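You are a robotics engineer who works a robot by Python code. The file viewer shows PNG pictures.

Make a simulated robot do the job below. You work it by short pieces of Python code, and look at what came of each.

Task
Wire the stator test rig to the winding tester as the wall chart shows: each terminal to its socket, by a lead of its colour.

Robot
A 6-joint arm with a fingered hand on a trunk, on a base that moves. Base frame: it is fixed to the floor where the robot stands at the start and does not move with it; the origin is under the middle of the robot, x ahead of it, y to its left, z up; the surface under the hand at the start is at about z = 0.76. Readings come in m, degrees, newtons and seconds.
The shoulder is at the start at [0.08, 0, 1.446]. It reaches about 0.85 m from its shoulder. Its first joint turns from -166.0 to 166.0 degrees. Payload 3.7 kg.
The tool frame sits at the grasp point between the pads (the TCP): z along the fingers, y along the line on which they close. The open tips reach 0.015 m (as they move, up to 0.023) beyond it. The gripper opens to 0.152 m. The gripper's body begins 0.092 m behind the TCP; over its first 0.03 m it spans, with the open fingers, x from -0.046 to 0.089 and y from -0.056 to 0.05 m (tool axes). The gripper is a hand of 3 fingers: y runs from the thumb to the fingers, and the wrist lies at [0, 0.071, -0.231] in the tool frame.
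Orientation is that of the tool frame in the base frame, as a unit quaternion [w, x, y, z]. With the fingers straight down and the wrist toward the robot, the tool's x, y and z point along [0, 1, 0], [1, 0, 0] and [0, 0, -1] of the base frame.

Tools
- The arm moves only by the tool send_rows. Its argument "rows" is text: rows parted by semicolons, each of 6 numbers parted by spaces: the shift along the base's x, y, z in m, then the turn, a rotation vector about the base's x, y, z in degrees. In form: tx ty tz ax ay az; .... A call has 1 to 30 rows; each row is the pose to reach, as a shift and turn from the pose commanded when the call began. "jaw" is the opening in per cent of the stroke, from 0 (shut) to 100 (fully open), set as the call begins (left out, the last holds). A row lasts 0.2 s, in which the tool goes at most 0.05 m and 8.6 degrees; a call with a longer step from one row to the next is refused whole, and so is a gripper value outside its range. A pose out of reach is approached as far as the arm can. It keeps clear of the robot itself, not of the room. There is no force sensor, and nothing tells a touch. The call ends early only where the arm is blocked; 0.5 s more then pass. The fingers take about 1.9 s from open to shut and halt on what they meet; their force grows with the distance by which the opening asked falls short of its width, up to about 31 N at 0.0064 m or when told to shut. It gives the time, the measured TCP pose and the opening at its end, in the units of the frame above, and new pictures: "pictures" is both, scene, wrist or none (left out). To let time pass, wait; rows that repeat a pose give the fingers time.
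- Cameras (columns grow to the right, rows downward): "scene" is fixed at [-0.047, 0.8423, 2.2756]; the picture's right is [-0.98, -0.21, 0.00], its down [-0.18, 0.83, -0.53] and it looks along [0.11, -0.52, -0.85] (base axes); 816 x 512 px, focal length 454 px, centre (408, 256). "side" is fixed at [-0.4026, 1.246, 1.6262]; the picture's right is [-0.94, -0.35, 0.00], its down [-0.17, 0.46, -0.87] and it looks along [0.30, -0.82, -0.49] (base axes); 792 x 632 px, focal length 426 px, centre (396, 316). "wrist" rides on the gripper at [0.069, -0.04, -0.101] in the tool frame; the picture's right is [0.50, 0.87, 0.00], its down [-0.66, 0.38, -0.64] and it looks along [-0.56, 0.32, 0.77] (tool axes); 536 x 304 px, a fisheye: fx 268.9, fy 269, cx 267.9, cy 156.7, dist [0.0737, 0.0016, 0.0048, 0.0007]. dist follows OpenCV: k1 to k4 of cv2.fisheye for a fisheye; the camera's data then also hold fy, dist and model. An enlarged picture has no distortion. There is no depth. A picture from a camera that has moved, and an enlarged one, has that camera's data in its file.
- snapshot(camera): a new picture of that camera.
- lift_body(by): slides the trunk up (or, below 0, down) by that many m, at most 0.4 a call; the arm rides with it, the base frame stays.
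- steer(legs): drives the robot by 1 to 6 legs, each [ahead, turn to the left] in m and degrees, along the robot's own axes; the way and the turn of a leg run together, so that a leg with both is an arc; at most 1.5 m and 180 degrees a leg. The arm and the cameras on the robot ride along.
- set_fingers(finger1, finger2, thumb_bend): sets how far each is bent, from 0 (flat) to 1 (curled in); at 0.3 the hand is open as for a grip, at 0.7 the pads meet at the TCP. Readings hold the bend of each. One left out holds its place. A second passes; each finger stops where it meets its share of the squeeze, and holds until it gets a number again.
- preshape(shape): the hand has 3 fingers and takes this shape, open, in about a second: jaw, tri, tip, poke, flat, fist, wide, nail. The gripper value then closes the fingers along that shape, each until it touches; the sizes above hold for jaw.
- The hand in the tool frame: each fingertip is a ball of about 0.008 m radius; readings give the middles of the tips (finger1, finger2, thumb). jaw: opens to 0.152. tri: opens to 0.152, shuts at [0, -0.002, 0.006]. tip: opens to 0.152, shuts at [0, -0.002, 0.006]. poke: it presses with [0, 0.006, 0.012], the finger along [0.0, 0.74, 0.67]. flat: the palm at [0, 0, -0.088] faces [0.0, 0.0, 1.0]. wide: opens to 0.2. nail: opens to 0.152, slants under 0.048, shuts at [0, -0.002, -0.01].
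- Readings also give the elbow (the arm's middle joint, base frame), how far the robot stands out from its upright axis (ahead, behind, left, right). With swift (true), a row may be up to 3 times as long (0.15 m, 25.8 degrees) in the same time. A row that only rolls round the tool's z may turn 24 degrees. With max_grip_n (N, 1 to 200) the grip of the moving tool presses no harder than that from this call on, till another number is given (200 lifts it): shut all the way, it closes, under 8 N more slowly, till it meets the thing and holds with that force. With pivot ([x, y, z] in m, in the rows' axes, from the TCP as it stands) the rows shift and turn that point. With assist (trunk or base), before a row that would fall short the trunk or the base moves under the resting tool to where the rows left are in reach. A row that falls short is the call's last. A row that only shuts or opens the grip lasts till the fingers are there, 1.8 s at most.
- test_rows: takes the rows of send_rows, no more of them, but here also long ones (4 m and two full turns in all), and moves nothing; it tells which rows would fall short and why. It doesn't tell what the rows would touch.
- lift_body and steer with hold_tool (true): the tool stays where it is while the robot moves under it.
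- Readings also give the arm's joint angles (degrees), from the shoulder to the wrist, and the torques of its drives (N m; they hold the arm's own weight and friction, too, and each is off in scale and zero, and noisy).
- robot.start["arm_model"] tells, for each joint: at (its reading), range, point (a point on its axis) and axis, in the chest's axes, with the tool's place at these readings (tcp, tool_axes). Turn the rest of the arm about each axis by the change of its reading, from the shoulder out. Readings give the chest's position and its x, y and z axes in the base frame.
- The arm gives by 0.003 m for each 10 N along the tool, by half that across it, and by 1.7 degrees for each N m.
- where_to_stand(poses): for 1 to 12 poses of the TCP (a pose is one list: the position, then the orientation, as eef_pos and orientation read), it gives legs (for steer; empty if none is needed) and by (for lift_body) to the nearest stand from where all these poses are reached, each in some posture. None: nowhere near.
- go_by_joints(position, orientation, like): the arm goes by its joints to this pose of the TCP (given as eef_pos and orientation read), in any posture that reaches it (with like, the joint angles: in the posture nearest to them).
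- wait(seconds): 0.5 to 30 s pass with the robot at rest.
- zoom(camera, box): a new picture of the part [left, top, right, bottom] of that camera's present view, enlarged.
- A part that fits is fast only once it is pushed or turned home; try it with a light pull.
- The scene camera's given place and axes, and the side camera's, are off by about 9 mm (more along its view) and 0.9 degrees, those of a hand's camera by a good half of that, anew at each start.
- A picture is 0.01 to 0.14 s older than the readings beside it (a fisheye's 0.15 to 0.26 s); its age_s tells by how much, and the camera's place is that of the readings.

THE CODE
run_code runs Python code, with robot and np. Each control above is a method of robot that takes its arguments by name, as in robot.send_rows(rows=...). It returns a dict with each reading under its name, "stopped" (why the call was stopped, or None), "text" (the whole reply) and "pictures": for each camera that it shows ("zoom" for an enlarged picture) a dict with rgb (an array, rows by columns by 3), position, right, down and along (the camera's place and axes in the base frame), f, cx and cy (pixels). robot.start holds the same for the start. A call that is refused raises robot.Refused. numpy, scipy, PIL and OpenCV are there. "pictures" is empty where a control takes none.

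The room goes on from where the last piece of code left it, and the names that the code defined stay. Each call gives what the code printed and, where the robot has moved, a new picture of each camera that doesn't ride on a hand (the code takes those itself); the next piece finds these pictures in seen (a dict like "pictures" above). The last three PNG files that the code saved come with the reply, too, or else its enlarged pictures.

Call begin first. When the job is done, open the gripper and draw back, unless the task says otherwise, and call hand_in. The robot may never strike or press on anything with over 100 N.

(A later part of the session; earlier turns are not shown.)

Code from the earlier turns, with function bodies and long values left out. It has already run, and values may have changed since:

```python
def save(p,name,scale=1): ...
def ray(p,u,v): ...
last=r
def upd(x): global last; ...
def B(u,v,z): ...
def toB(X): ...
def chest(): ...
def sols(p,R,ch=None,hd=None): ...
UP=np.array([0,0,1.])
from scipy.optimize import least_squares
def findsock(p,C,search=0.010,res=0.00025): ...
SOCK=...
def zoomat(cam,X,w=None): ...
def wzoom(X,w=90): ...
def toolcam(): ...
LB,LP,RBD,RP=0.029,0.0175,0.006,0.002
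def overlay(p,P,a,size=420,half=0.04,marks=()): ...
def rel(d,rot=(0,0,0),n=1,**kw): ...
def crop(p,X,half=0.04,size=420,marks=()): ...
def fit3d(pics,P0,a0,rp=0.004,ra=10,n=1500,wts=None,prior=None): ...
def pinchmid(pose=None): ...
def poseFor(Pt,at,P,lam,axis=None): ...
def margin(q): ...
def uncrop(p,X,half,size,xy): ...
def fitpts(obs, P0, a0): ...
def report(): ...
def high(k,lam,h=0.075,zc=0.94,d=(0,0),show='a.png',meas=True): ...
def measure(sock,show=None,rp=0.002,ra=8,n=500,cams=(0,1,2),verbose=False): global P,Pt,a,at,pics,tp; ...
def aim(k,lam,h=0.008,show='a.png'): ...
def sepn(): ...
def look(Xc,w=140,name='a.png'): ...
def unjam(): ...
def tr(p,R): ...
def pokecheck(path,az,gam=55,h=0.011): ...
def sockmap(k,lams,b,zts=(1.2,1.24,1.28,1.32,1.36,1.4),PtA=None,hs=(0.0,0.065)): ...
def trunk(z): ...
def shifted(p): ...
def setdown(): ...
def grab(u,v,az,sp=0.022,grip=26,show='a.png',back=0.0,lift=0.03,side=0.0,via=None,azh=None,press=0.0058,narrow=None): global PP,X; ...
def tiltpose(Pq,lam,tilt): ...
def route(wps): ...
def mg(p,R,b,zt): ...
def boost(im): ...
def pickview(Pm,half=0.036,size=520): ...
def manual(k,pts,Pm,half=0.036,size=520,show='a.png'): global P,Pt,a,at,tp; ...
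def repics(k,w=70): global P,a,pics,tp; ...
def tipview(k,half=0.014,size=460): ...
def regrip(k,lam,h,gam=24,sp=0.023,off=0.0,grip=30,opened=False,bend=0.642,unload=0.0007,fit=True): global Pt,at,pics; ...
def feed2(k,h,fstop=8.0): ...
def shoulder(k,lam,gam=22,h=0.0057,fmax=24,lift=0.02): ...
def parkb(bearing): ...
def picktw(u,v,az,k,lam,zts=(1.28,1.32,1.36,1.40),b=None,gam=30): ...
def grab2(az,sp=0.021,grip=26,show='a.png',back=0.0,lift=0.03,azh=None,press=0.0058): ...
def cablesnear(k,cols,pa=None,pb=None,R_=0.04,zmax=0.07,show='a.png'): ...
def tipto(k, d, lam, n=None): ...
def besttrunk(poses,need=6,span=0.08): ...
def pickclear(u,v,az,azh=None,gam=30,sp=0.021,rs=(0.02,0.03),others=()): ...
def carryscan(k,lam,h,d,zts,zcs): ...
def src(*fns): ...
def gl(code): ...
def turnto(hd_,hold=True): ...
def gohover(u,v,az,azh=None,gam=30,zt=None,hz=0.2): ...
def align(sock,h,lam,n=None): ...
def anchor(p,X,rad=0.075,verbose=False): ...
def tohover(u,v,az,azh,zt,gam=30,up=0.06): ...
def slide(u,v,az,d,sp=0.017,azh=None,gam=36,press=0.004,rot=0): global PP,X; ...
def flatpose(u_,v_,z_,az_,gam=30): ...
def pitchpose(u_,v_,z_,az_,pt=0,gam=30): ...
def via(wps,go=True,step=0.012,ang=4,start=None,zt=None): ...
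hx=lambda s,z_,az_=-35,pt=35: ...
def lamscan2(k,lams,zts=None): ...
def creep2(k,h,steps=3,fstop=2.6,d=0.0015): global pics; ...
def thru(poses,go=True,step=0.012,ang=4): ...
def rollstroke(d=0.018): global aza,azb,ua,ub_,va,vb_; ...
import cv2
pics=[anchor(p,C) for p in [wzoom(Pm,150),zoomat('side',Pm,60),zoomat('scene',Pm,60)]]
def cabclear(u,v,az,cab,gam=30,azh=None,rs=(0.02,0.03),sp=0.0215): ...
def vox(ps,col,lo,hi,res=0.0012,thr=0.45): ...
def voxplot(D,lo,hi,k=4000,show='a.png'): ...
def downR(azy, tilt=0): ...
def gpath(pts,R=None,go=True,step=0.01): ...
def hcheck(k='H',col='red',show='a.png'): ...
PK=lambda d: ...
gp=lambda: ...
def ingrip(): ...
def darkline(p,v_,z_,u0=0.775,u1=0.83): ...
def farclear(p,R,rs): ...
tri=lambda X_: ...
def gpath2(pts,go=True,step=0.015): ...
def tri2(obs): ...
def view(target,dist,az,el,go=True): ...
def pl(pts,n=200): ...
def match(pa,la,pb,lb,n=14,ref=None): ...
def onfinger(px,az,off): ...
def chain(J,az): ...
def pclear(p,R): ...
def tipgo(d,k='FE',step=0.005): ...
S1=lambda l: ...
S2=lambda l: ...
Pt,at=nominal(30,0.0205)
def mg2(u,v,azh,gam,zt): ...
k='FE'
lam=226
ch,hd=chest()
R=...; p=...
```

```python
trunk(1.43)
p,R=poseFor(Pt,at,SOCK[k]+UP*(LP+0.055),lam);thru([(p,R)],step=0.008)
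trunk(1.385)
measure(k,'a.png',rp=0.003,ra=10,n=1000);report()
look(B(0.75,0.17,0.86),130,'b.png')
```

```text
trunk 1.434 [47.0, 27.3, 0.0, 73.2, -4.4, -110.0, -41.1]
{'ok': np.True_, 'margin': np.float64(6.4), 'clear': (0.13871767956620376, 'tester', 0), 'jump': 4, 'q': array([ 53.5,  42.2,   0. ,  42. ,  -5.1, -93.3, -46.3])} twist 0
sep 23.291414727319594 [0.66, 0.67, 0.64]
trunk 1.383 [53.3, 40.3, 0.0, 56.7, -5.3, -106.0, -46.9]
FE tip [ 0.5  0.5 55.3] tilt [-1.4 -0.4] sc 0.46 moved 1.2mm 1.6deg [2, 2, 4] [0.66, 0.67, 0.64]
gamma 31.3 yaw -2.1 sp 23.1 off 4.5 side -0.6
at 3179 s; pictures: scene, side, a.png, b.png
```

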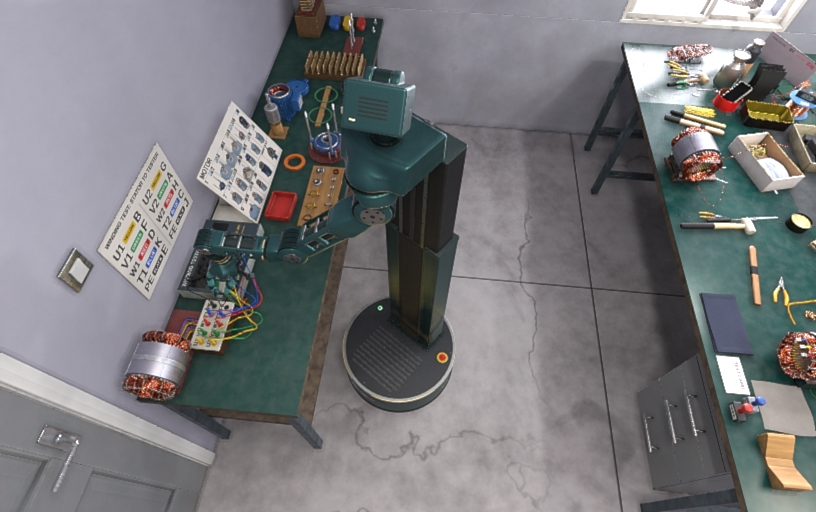

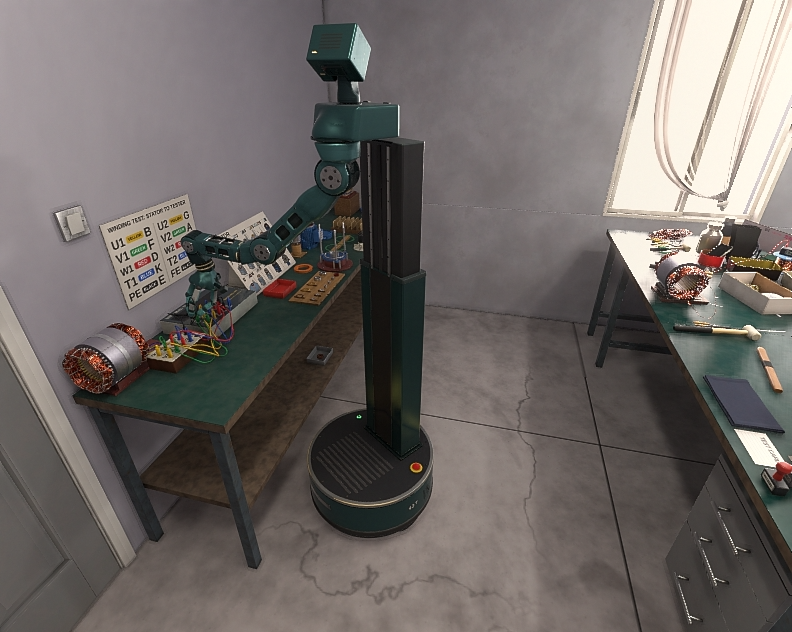

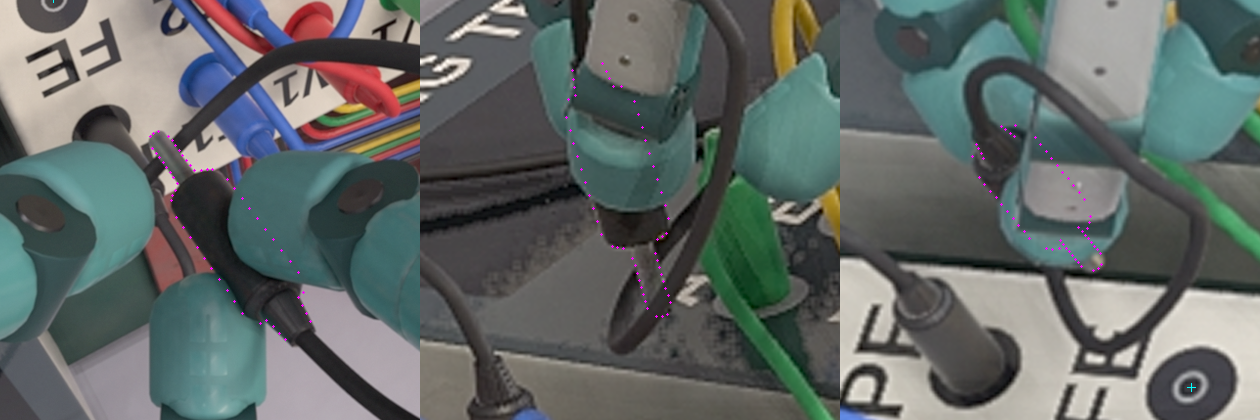

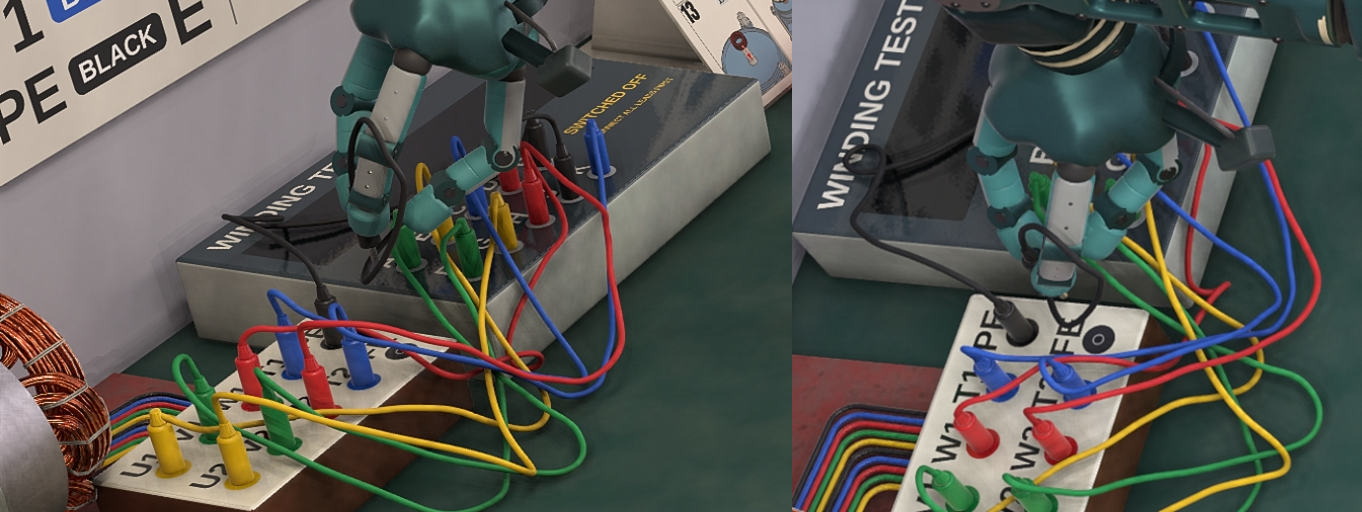

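```python
C=SOCK[k];Z=C+UP*0.055
w=anchor(wzoom(Z,260),C);s1=anchor(zoomat('side',Z,70),C);s2=anchor(zoomat('scene',Z,70),C)
save(w['rgb'],'b.png');save(np.hstack([s1['rgb'][60:572,:],s2['rgb'][:,130:700]]),'a.png')
```

```text
at 3179 s; pictures: b.png, a.png
```

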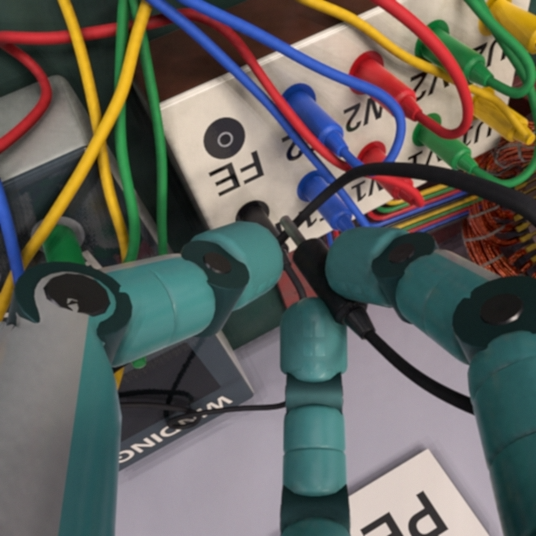

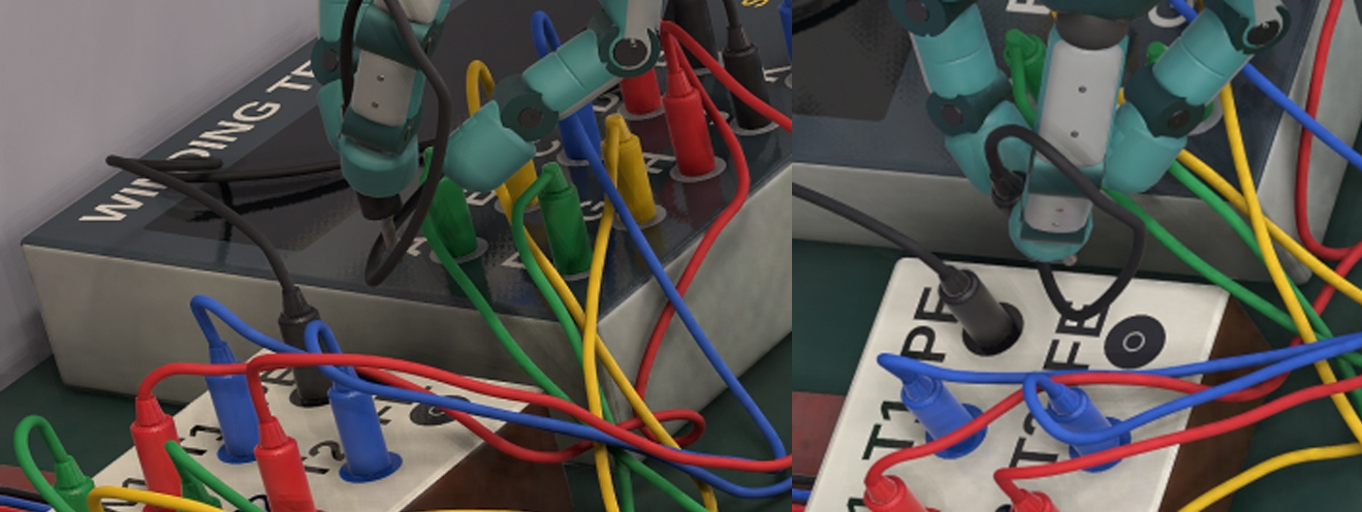

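```python
down=S1([(392,0),(420,55),(442,100),(440,160),(420,215),(395,255),(374,280)]);up=S1([(374,280),(372,260),(390,225),(410,200),(428,175)])
print('descending strand');match(s2,S2([(1010,130),(1060,165),(1100,195),(1137,225),(1130,275),(1100,305),(1078,316)]),s1,down,n=9,ref=C)
print('rising strand');match(s2,S2([(1078,316),(1060,298),(1043,265)]),s1,up,n=5,ref=C)
print('wrist/side');match(w,[(536,215),(480,185),(420,170),(360,170),(325,195),(295,222)],s1,down+up[1:],n=9,ref=C)
print('wrist/scene');match(w,[(536,215),(480,185),(420,170),(360,170),(325,195),(295,222)],s2,S2([(1100,195),(1137,225),(1130,275),(1100,305),(1078,316),(1060,298),(1043,265)]),n=9,ref=C);
```

```text
descending strand
[ 48.1 -55.1  23.3] err 0.0
[ 28.5 -40.8  41.1] err 0.1
[  7.7 -25.4  61.5] err 0.1
[-45.8  21.9 149.4] err 0.0
[-48.6  21.3 135.8] err 0.0
[-46.5  20.8 118. ] err 0.0
[-77.7  59.  179. ] err 0.0
[-26.2  22.5  80.3] err 0.1
[-12.1  22.   64.7] err 0.0
rising strand
[-17.4  26.9  75.7] err 0.0
[-9.9 20.8 69. ] err 0.0
[ 1.  11.  54.9] err 0.0
[ 5.4  6.1 53.2] err 0.0
[ 9.6  1.2 51.7] err 0.0
wrist/side
[-51.6  23.7 134.2] err 0.2
[-50.9  22.8 128. ] err 0.1
[-48.5  23.1 119.6] err 0.2
[-45.2  22.  111.1] err 0.1
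[-29.   28.7  89.8] err 0.0
[-16.7  29.1  71.7] err 0.0
[-11.9  21.8  64.6] err 0.0
[-9.6 11.3 64.9] err 0.0
[-7.2  0.8 66.5] err 0.0
wrist/scene
[-52.1  23.3 134.6] err 0.0
[-50.7  23.  127.8] err 0.0
[-47.4  24.  118.8] err 0.0
[-27.1  35.5  95.2] err 0.0
[-39.4  21.6  99.8] err 0.0
[-35.   18.   90.5] err 0.0
[-31.9  11.7  85.4] err 0.0
[-2.2 14.2 57.4] err 0.0
[ 6.5  4.7 53.1] err 0.0
at 3179 s; pictures: none, as the robot has not moved
```

```python
lamscan2(k,[180,190,198,205],[1.36,1.385,1.41])
p,R=poseFor(Pt,at,SOCK[k]+UP*(LP+0.055),200);thru([(p,R)],step=0.008,ang=3)
def loopview(Z,wd=70):
    global w,s1,s2
    w=anchor(wzoom(Z,260),C);s1=anchor(zoomat('side',Z,wd),C);s2=anchor(zoomat('scene',Z,wd),C)
    save(w['rgb'],'b.png');save(np.hstack([s1['rgb'][60:572,:],s2['rgb'][:,130:700]]),'a.png')
loopview(C+UP*0.055,80)
```

```text
180 (4.8, 'T2') (-0.5, 'T2') [[11, 8], [17, 14], [24, 20]]
190 (6.4, 'T2') (0.8, 'T2') [[11, 8], [17, 13], [24, 20]]
198 (8.1, 'T2') (2.8, 'T2') [[12, 8], [18, 14], [24, 20]]
205 (9.9, 'T2') (5.0, 'T2') [[12, 9], [19, 15], [23, 21]]
{'ok': np.True_, 'margin': np.float64(4.0), 'clear': (0.13877754670833545, 'tester', 0), 'jump': 3, 'q': array([  50.5,   34.3,    0. ,   67.8,   -0.5, -111. ,  -16.9])} twist 26
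sep 23.291414727319594 [0.66, 0.67, 0.64]
at 3182 s; pictures: scene, side, b.png, a.png
```

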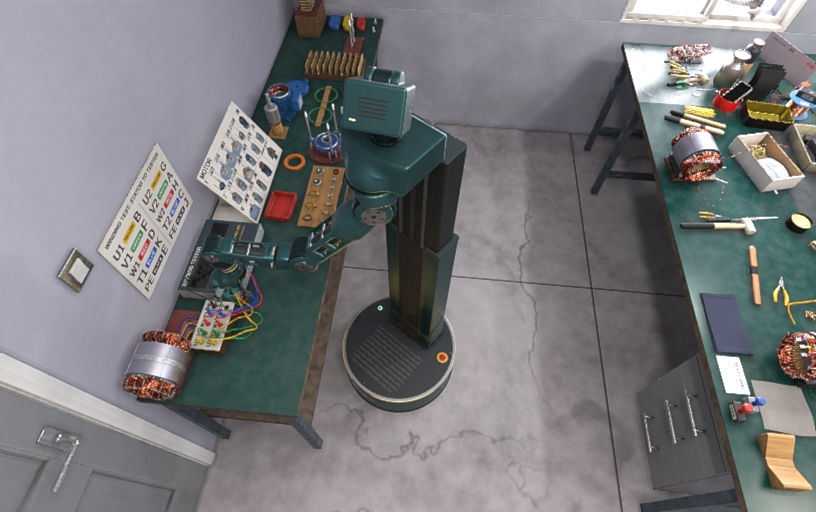

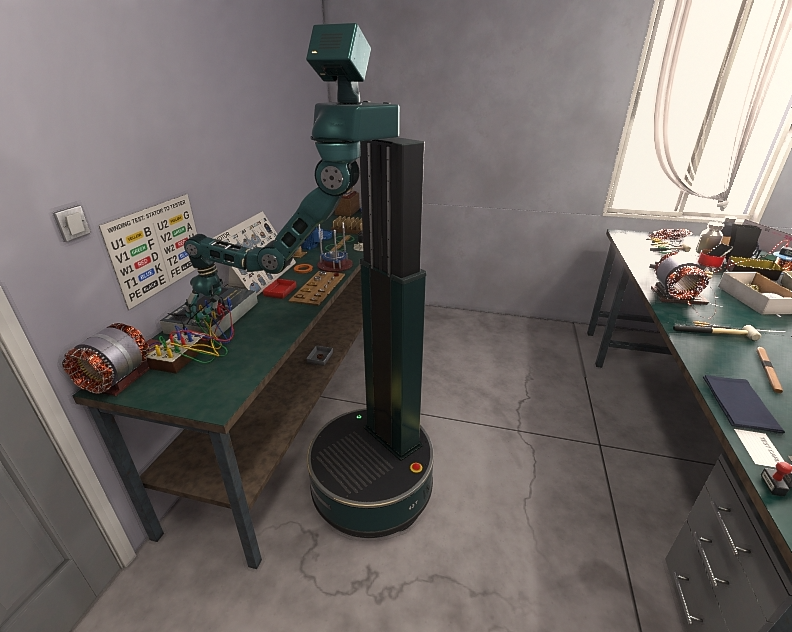

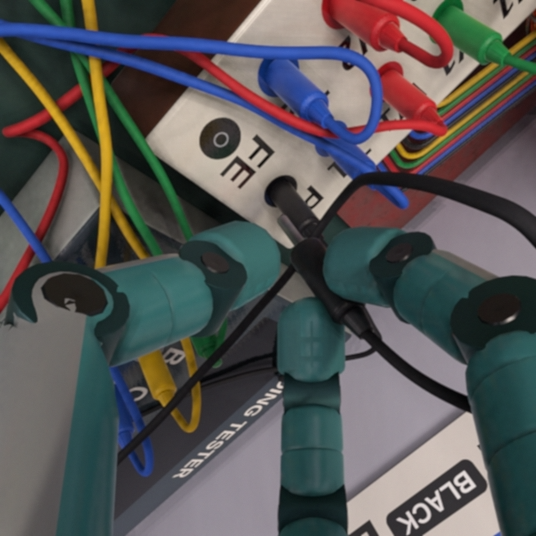

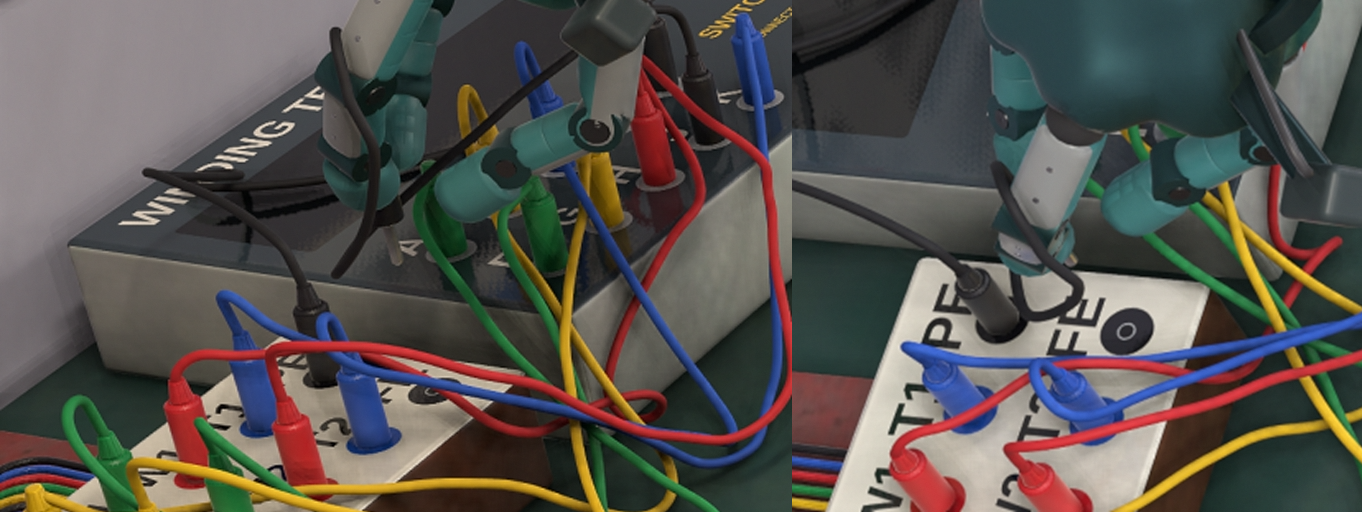

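```python
strand=S1([(336,276),(358,245),(385,220),(405,198),(440,165),(480,130),(530,88),(570,60)])
print('wrist/side');match(w,[(350,185),(325,215),(290,272),(245,325),(200,372),(160,415),(120,455)],s1,strand,n=12,ref=C)
print('scene/side');match(s2,S2([(1040,316),(1022,305),(1013,275)]),s1,strand,n=4,ref=C)
print('down');match(s2,S2([(1000,170),(1020,225),(1050,260),(1078,290),(1060,312),(1040,316)]),s1,S1([(336,35),(350,100),(374,160),(372,205),(355,250),(336,276)]),n=8,ref=C);
```

```text
wrist/side
[-110.4   23.5  160.7] err 0.0
[-109.2   22.6  159.9] err 0.0
[-106.9   21.3  158.3] err 0.0
[-102.2   19.1  154.9] err 0.0
[-97.5  16.  151.5] err 0.0
[-91.6  11.4 147.3] err 0.0
[-12.9 -31.4  87.5] err 0.0
[  1.4 -50.6  77.3] err 0.0
[  9.  -68.4  72.4] err 0.0
[ -8.  -68.1  86. ] err 0.0
[  25.7 -111.5   61.6] err 0.0
[ 155.6 -262.8  -33.3] err 0.0
scene/side
[-3.5 28.2 70.1] err 0.1
[ 7.1 21.3 60.7] err 0.1
[13.6 14.1 56. ] err 0.0
[18.8  6.8 52.8] err 0.1
down
[  3.5  -1.4 115.3] err 0.0
[-23.4  26.6 155.8] err 0.0
[18.6 -8.4 61.8] err 0.0
[-40.4  45.1 162.7] err 0.0
[-11.4  17.9  88.5] err 0.0
[-39.6  42.5 128.8] err 0.0
[-20.4  33.   90.5] err 0.0
[-3.3 28.1 69.7] err 0.0
at 3182 s; pictures: none, as the robot has not moved
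```

```python
def linefit(obs,x0):
    def res(x):
        A_=C+B(x[0],0.015,x[1]);B_=C+B(x[2],-0.08,x[3]);d=(B_-A_)/np.linalg.norm(B_-A_);out=[]
        for p,pts in obs:
            for px in pts:
                o,r_=ray(p,*px);n=np.cross(d,r_);out.append((A_-o)@n/np.linalg.norm(n))
        return np.array(out)*1000
    s=least_squares(res,x0);print((s.x*1000).round(1),np.abs(s.fun).max().round(2));return s.x
x=linefit([(w,[(325,215),(290,272),(245,325),(200,372)]),(s1,S1([(358,245),(405,198),(440,165),(480,130)])),(s2,S2([(1020,302),(1013,275)]))],[0.012,0.06,0.01,0.065])
```

```text
[12.6 59.3 42.  46.6] 2.3
at 3182 s; pictures: none, as the robot has not moved
```

```python
lam=202
tipto(k,(0,0,36),lam);tipto(k,(0,0,20),lam);print(sepn(),last['joint angles'])
loopview(C+UP*0.035,70)
```

```text
tipto (0, 0, 36) (36.2, 'T2')
tipto (0, 0, 20) (22.3, 'T2')
23.291414727319594 [50.8, 34.3, 0.0, 60.2, -0.8, -103.4, -19.0]
at 3186 s; pictures: scene, side, b.png, a.png
```

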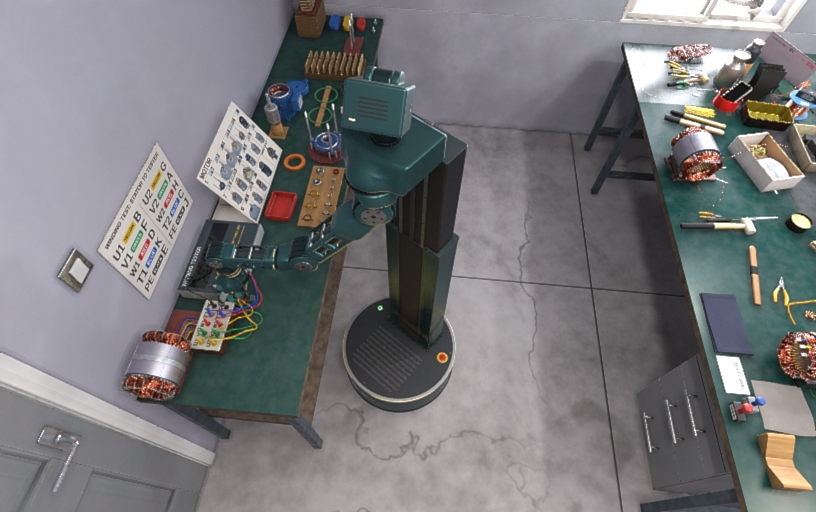

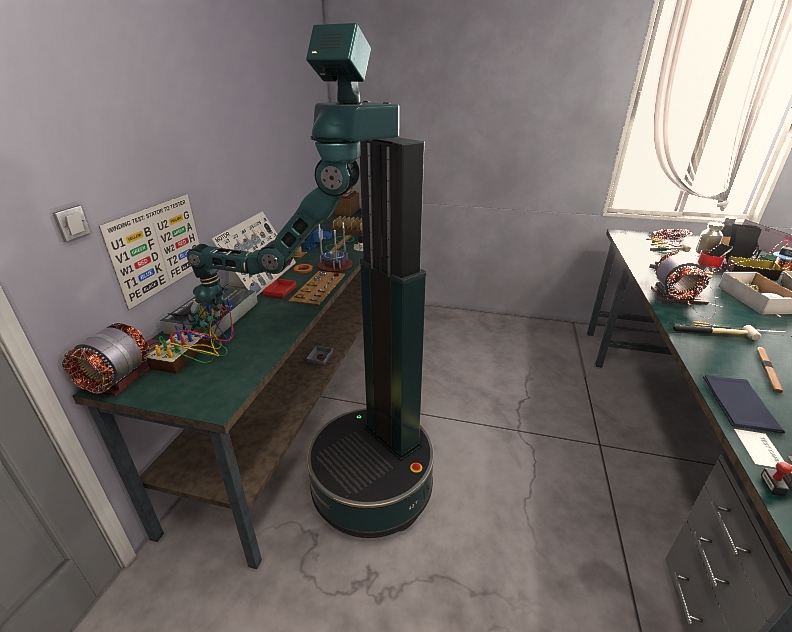

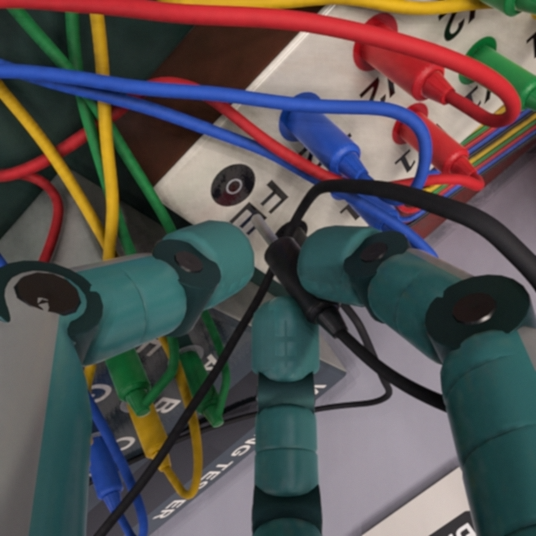

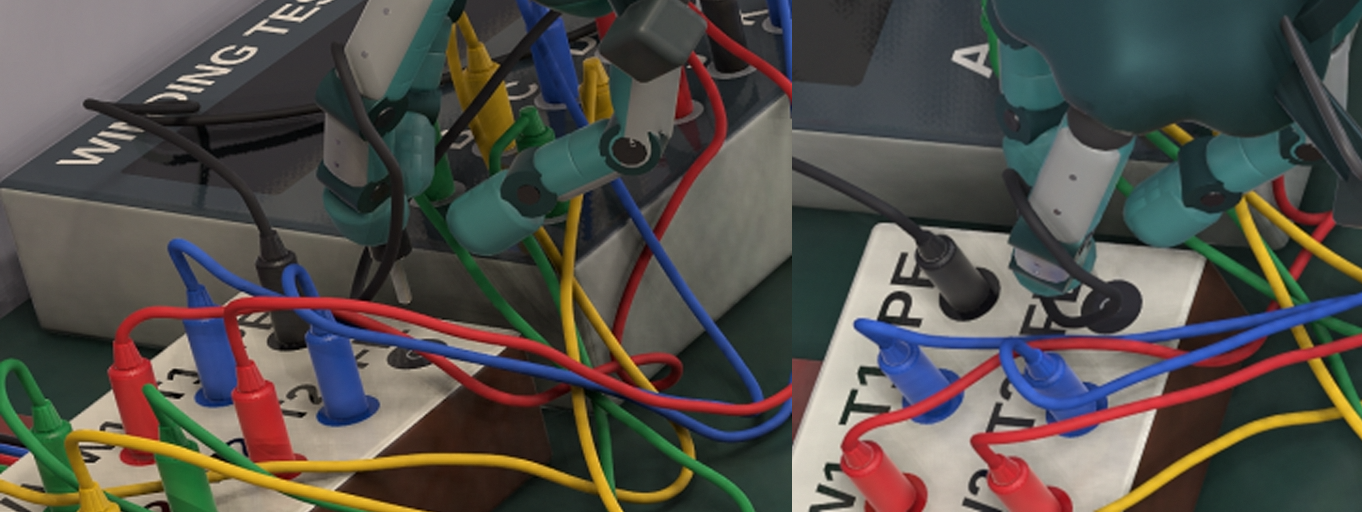

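```python
tip=aim(k,lam,h=0.006,show='c.png');print(tip);report()
loopview(C+UP*0.02,55)
```

```text
FE tip [-0.4 -0.3  4.3] tilt [ 3.3 -1.1] sc 0.32 moved 1.5mm 3.6deg [2, 2, 2] [0.66, 0.67, 0.64]
FE tip [0.4 0.1 5.1] tilt [0. 0.] sc 0.36 moved 2.6mm 0.4deg [1, 3, 3] [0.66, 0.67, 0.64]
[0.4442 0.1474 5.1334]
gamma 29.0 yaw -4.3 sp 25.2 off 3.0 side 1.6
at 3188 s; pictures: scene, side, c.png, b.png, a.png
```

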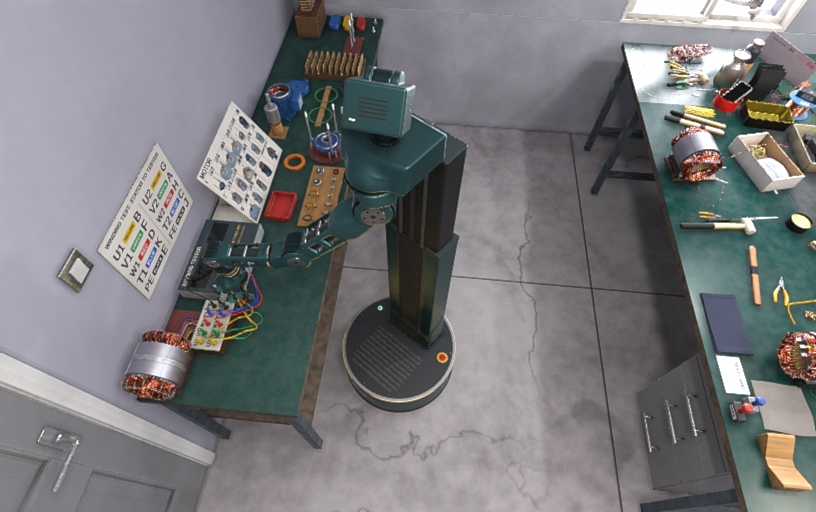

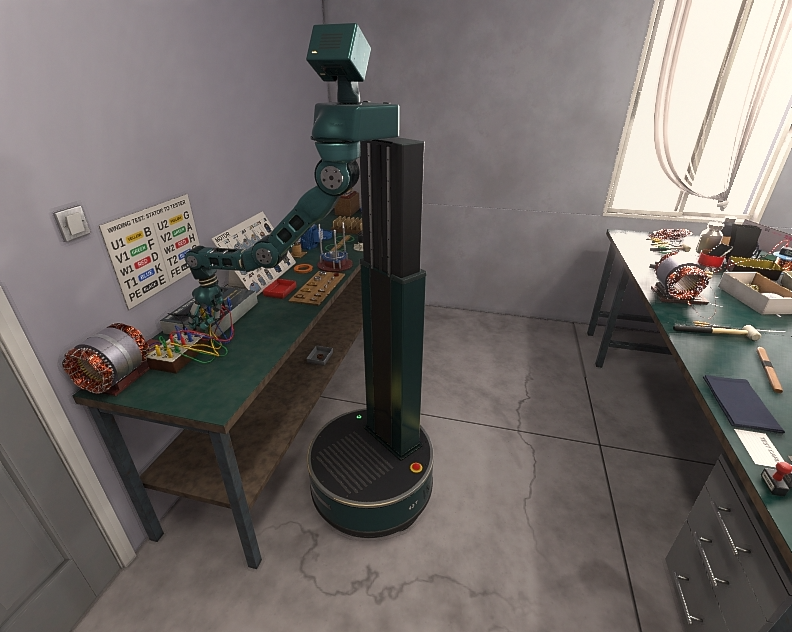

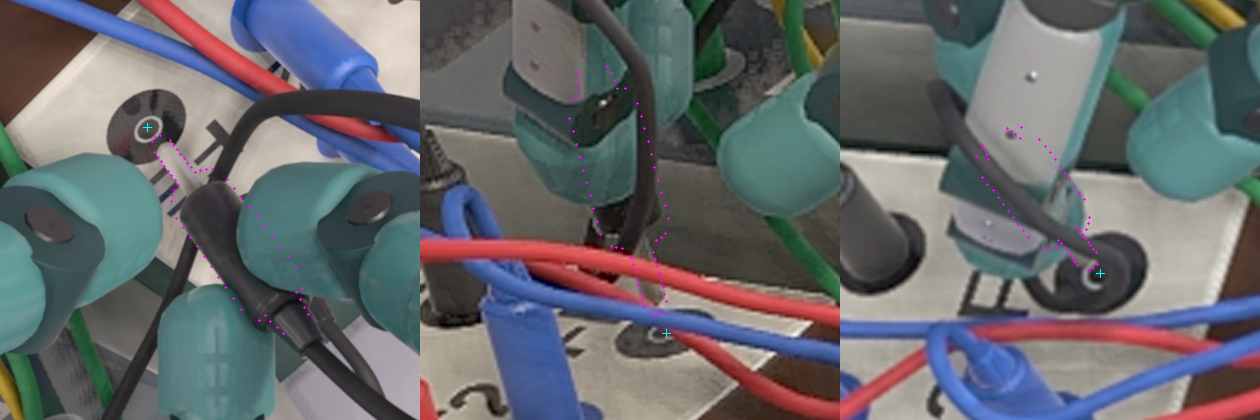

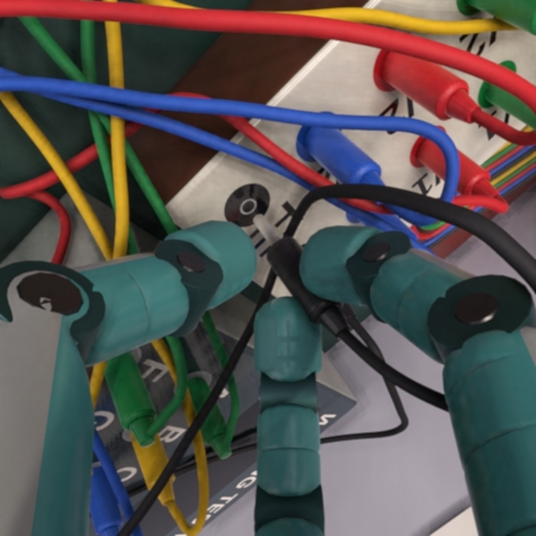

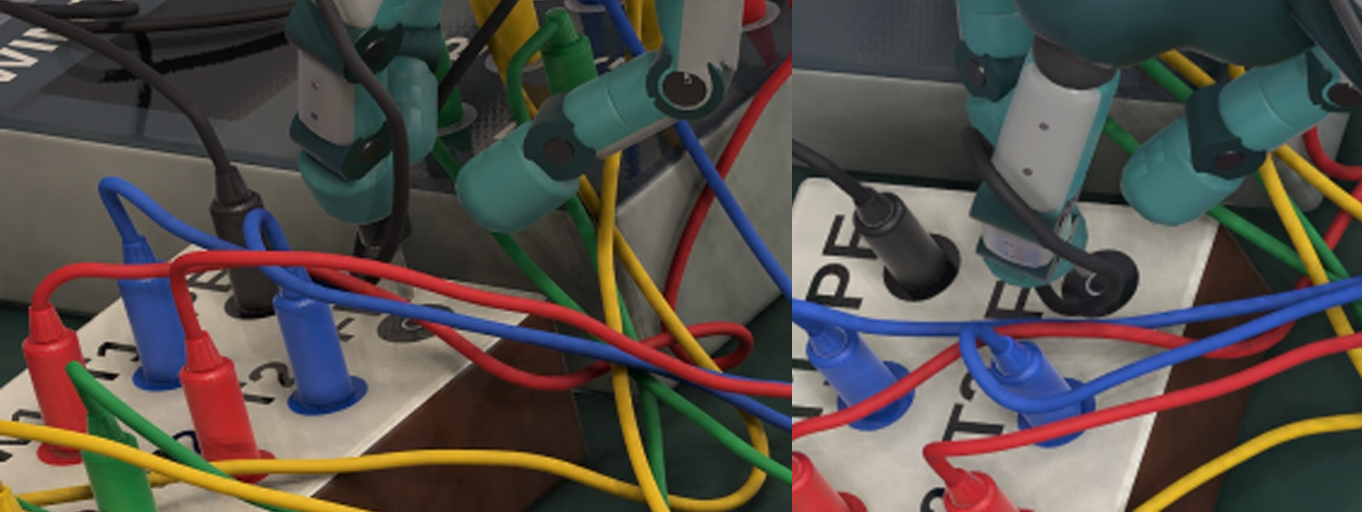

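```python
def rawview(half=0.018,size=500):
    global pics,ZV
    ZV=(C+UP*0.008,half,size);Z=ZV[0]
    pics=[wzoom(Z+UP*0.006,120),zoomat('side',Z,50),zoomat('scene',Z,50)]
    ims=[]
    for p in pics:
        im=crop(p,Z,half,size).copy()
        for t in range(0,size,50):
            cv2.line(im,(t,0),(t,6),(255,255,0),1);cv2.line(im,(0,t),(6,t),(255,255,0),1)
        ims.append(im)
    save(np.hstack(ims),'a.png')
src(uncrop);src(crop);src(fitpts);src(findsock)
rawview()
```

```text
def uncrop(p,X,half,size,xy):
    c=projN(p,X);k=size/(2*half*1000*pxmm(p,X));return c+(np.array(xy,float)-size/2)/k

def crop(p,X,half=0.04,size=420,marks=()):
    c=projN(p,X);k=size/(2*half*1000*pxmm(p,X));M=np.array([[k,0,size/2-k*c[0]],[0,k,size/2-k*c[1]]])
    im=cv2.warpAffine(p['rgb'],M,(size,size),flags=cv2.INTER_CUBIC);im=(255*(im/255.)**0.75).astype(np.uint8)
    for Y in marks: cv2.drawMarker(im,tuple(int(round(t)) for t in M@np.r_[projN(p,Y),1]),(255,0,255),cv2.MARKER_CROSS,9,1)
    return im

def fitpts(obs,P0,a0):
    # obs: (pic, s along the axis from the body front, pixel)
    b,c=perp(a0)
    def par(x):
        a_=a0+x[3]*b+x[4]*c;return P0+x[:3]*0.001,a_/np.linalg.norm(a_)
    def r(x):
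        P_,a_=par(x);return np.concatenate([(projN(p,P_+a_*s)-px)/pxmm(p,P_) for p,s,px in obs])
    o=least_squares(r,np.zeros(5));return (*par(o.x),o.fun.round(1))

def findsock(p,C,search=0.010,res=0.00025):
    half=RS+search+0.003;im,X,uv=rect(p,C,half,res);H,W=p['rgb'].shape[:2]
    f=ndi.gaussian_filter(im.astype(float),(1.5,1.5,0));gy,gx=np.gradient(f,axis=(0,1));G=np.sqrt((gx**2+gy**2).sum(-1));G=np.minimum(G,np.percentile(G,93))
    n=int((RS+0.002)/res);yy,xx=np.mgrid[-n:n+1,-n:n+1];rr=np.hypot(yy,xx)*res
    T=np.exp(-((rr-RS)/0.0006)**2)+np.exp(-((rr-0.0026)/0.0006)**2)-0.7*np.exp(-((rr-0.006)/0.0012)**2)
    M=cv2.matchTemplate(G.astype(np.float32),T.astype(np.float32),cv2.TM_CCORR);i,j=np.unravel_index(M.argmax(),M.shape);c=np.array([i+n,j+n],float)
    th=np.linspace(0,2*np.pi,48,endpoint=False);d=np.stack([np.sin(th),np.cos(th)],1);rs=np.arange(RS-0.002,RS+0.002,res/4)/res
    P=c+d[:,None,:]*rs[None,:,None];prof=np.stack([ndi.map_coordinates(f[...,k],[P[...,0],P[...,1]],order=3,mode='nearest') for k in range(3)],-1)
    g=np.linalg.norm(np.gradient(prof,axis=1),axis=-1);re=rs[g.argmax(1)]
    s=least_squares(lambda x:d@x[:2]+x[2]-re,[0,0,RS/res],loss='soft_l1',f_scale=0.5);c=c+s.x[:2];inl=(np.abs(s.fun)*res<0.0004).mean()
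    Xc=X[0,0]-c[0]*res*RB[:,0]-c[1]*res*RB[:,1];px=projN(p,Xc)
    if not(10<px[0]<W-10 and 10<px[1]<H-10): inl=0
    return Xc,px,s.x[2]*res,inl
at 3188 s; pictures: a.png
```

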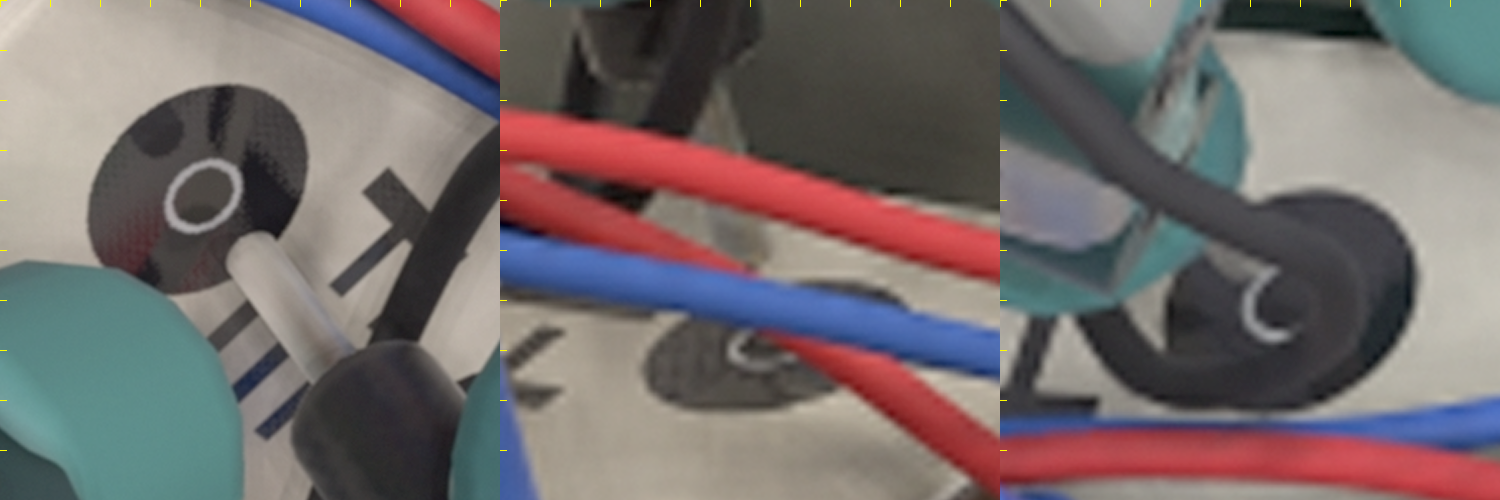

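```python
def relpt(marks):
    # marks: {picture index: (hole px, tip-ball px)} in the crops of rawview
    A_=np.zeros((3,3));b_=np.zeros(3);rs=[]
    for i,(hp,tp_) in marks.items():
        p=pics[i];o,d=ray(p,*uncrop(p,*ZV,hp));Ch=o+d*(C[2]-o[2])/d[2]
        o2,d2=ray(p,*uncrop(p,*ZV,tp_));o2=o2-Ch;M=np.eye(3)-np.outer(d2,d2);A_+=M;b_+=M@o2;rs.append((M,o2));print('hole offset',i,(toB(Ch-C)*1000).round(1))
    x=np.linalg.solve(A_,b_);print('res',[round(np.linalg.norm(M@(x-o))*1000,2) for M,o in rs]);return toB(x)*1000-np.array([0,0,RP*1000])
print(RP,LP)
print(relpt({0:((204,196),(253,257)),1:((271,349),(244,245))}))
print(relpt({0:((204,196),(253,257)),1:((271,349),(244,245)),2:((289,302),(252,252))}))
```

```text
0.002 0.0175
hole offset 0 [ 0.6 -0.4  0. ]
hole offset 1 [-0.1  0.6  0. ]
res [np.float64(0.19), np.float64(0.19)]
[-0.5283  0.2949  6.9636]
hole offset 0 [ 0.6 -0.4  0. ]
hole offset 1 [-0.1  0.6  0. ]
hole offset 2 [-0.3  0.2  0. ]
res [np.float64(0.22), np.float64(0.17), np.float64(0.07)]
[-0.4369  0.277   6.9128]
at 3188 s; pictures: none, as the robot has not moved
```

```python
def anchman(marks):
    out=[]
    for i,p in enumerate(pics):
        o,d=ray(p,*uncrop(p,*ZV,marks[i]));Ch=o+d*(C[2]-o[2])/d[2];q=dict(p);q['position']=np.array(p['position'])-(Ch-C);out.append(q)
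    return out
pa=anchman({0:(204,196),1:(271,349),2:(289,302)})
tp=toolcam();P0=C+B(-0.0005,0.0003,0.0069+LP)
P,a,sc=fit3d(pa[:1],P0,-UP,0.0004,3,300);print(toB(P+a*LP-C)*1000,np.degrees(toB(a)[:2]),sc)
print('hand-based tilt with the earlier in-hand axis',np.degrees(toB(tp[1]@np.array([np.radians(-2.3),-np.sin(np.radians(30.8)),np.cos(np.radians(30.8))]))[:2]))
save(np.hstack([overlay(p,P0,-UP,500,0.035) for p in pa]),'a.png')
```

```text
[0.207  0.0473 7.0621] [ 1.7413 -0.8494] 0.5011769937393994
hand-based tilt with the earlier in-hand axis [-2.4535  1.0775]
at 3188 s; pictures: a.png
```

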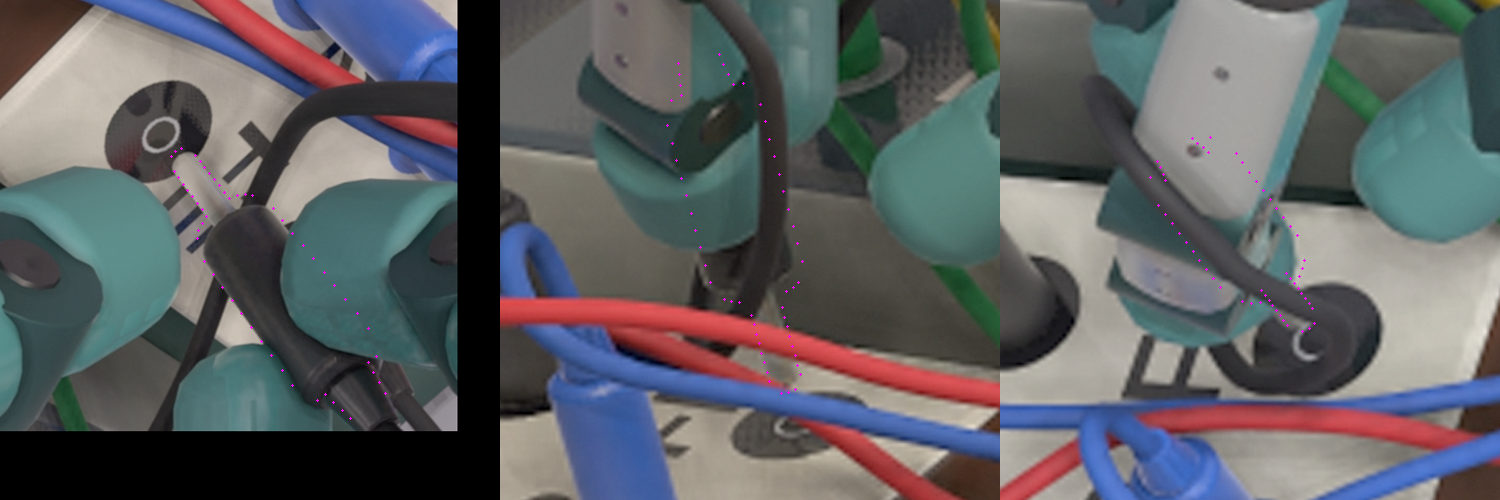

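```python
at=np.array([np.radians(-2.3),-np.sin(np.radians(30.8)),np.cos(np.radians(30.8))]);at/=np.linalg.norm(at)
a=tp[1]@at;P=C+B(-0.0005,0.0003,0.0069)-a*LP;Pt=tp[1].T@(P-tp[0]);report()
tipto(k,(0,0,6),lam,n=2);rawview()
```

```text
gamma 30.8 yaw -2.3 sp 23.4 off 3.5 side 0.7
tipto (0, 0, 6) (13.0, 'T2')
at 3190 s; pictures: scene, side, a.png
```

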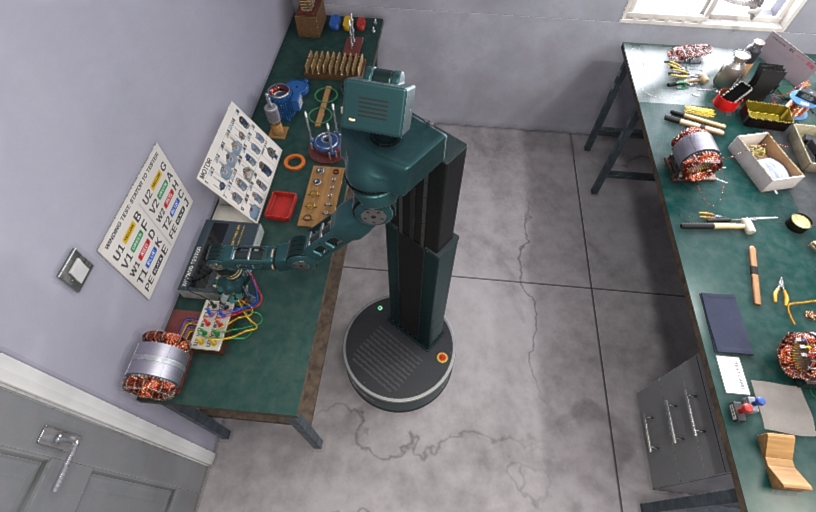

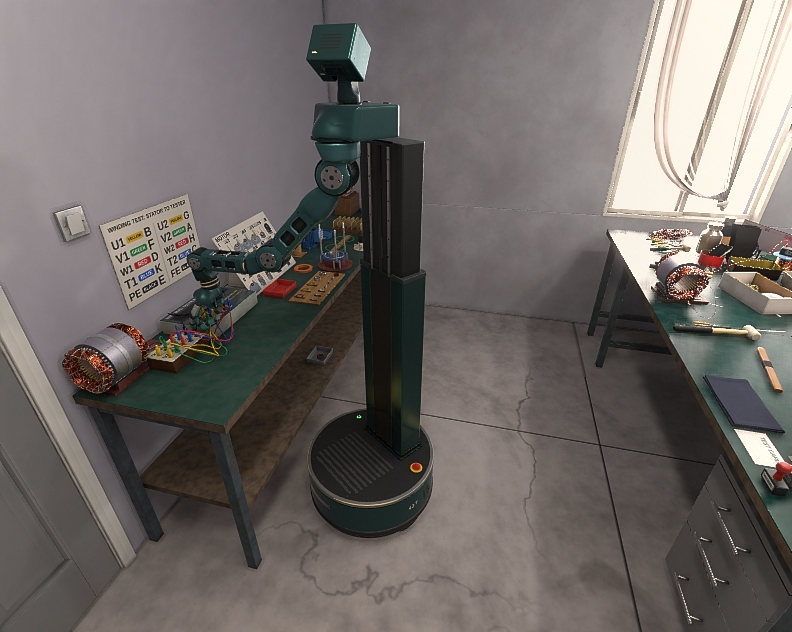

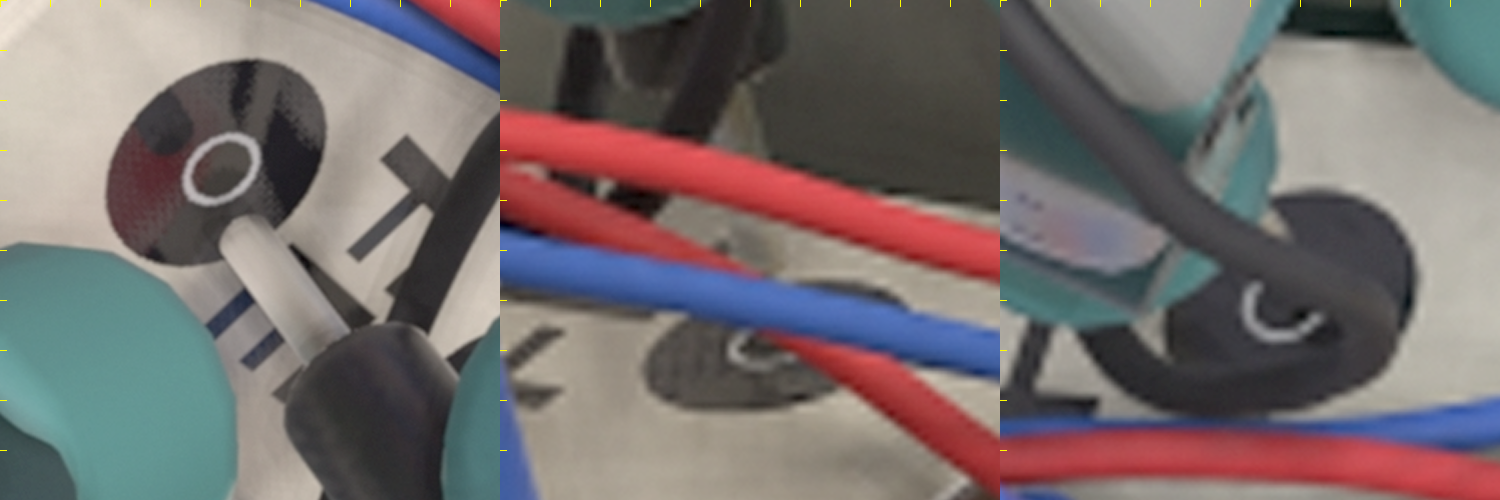

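```python
tip=relpt({0:((222,168),(246,241)),1:((271,349),(253,251))});print(tip)
rel(-B(tip[0],tip[1],tip[2]-3.5)*0.001);upd(robot.wait(seconds=0.7));rawview()
```

```text
hole offset 0 [0.2 1.8 0. ]
hole offset 1 [-0.1  0.6  0. ]
res [np.float64(0.38), np.float64(0.38)]
[ 0.5713 -1.7241  4.9105]
at 3191 s; pictures: scene, side, a.png
```

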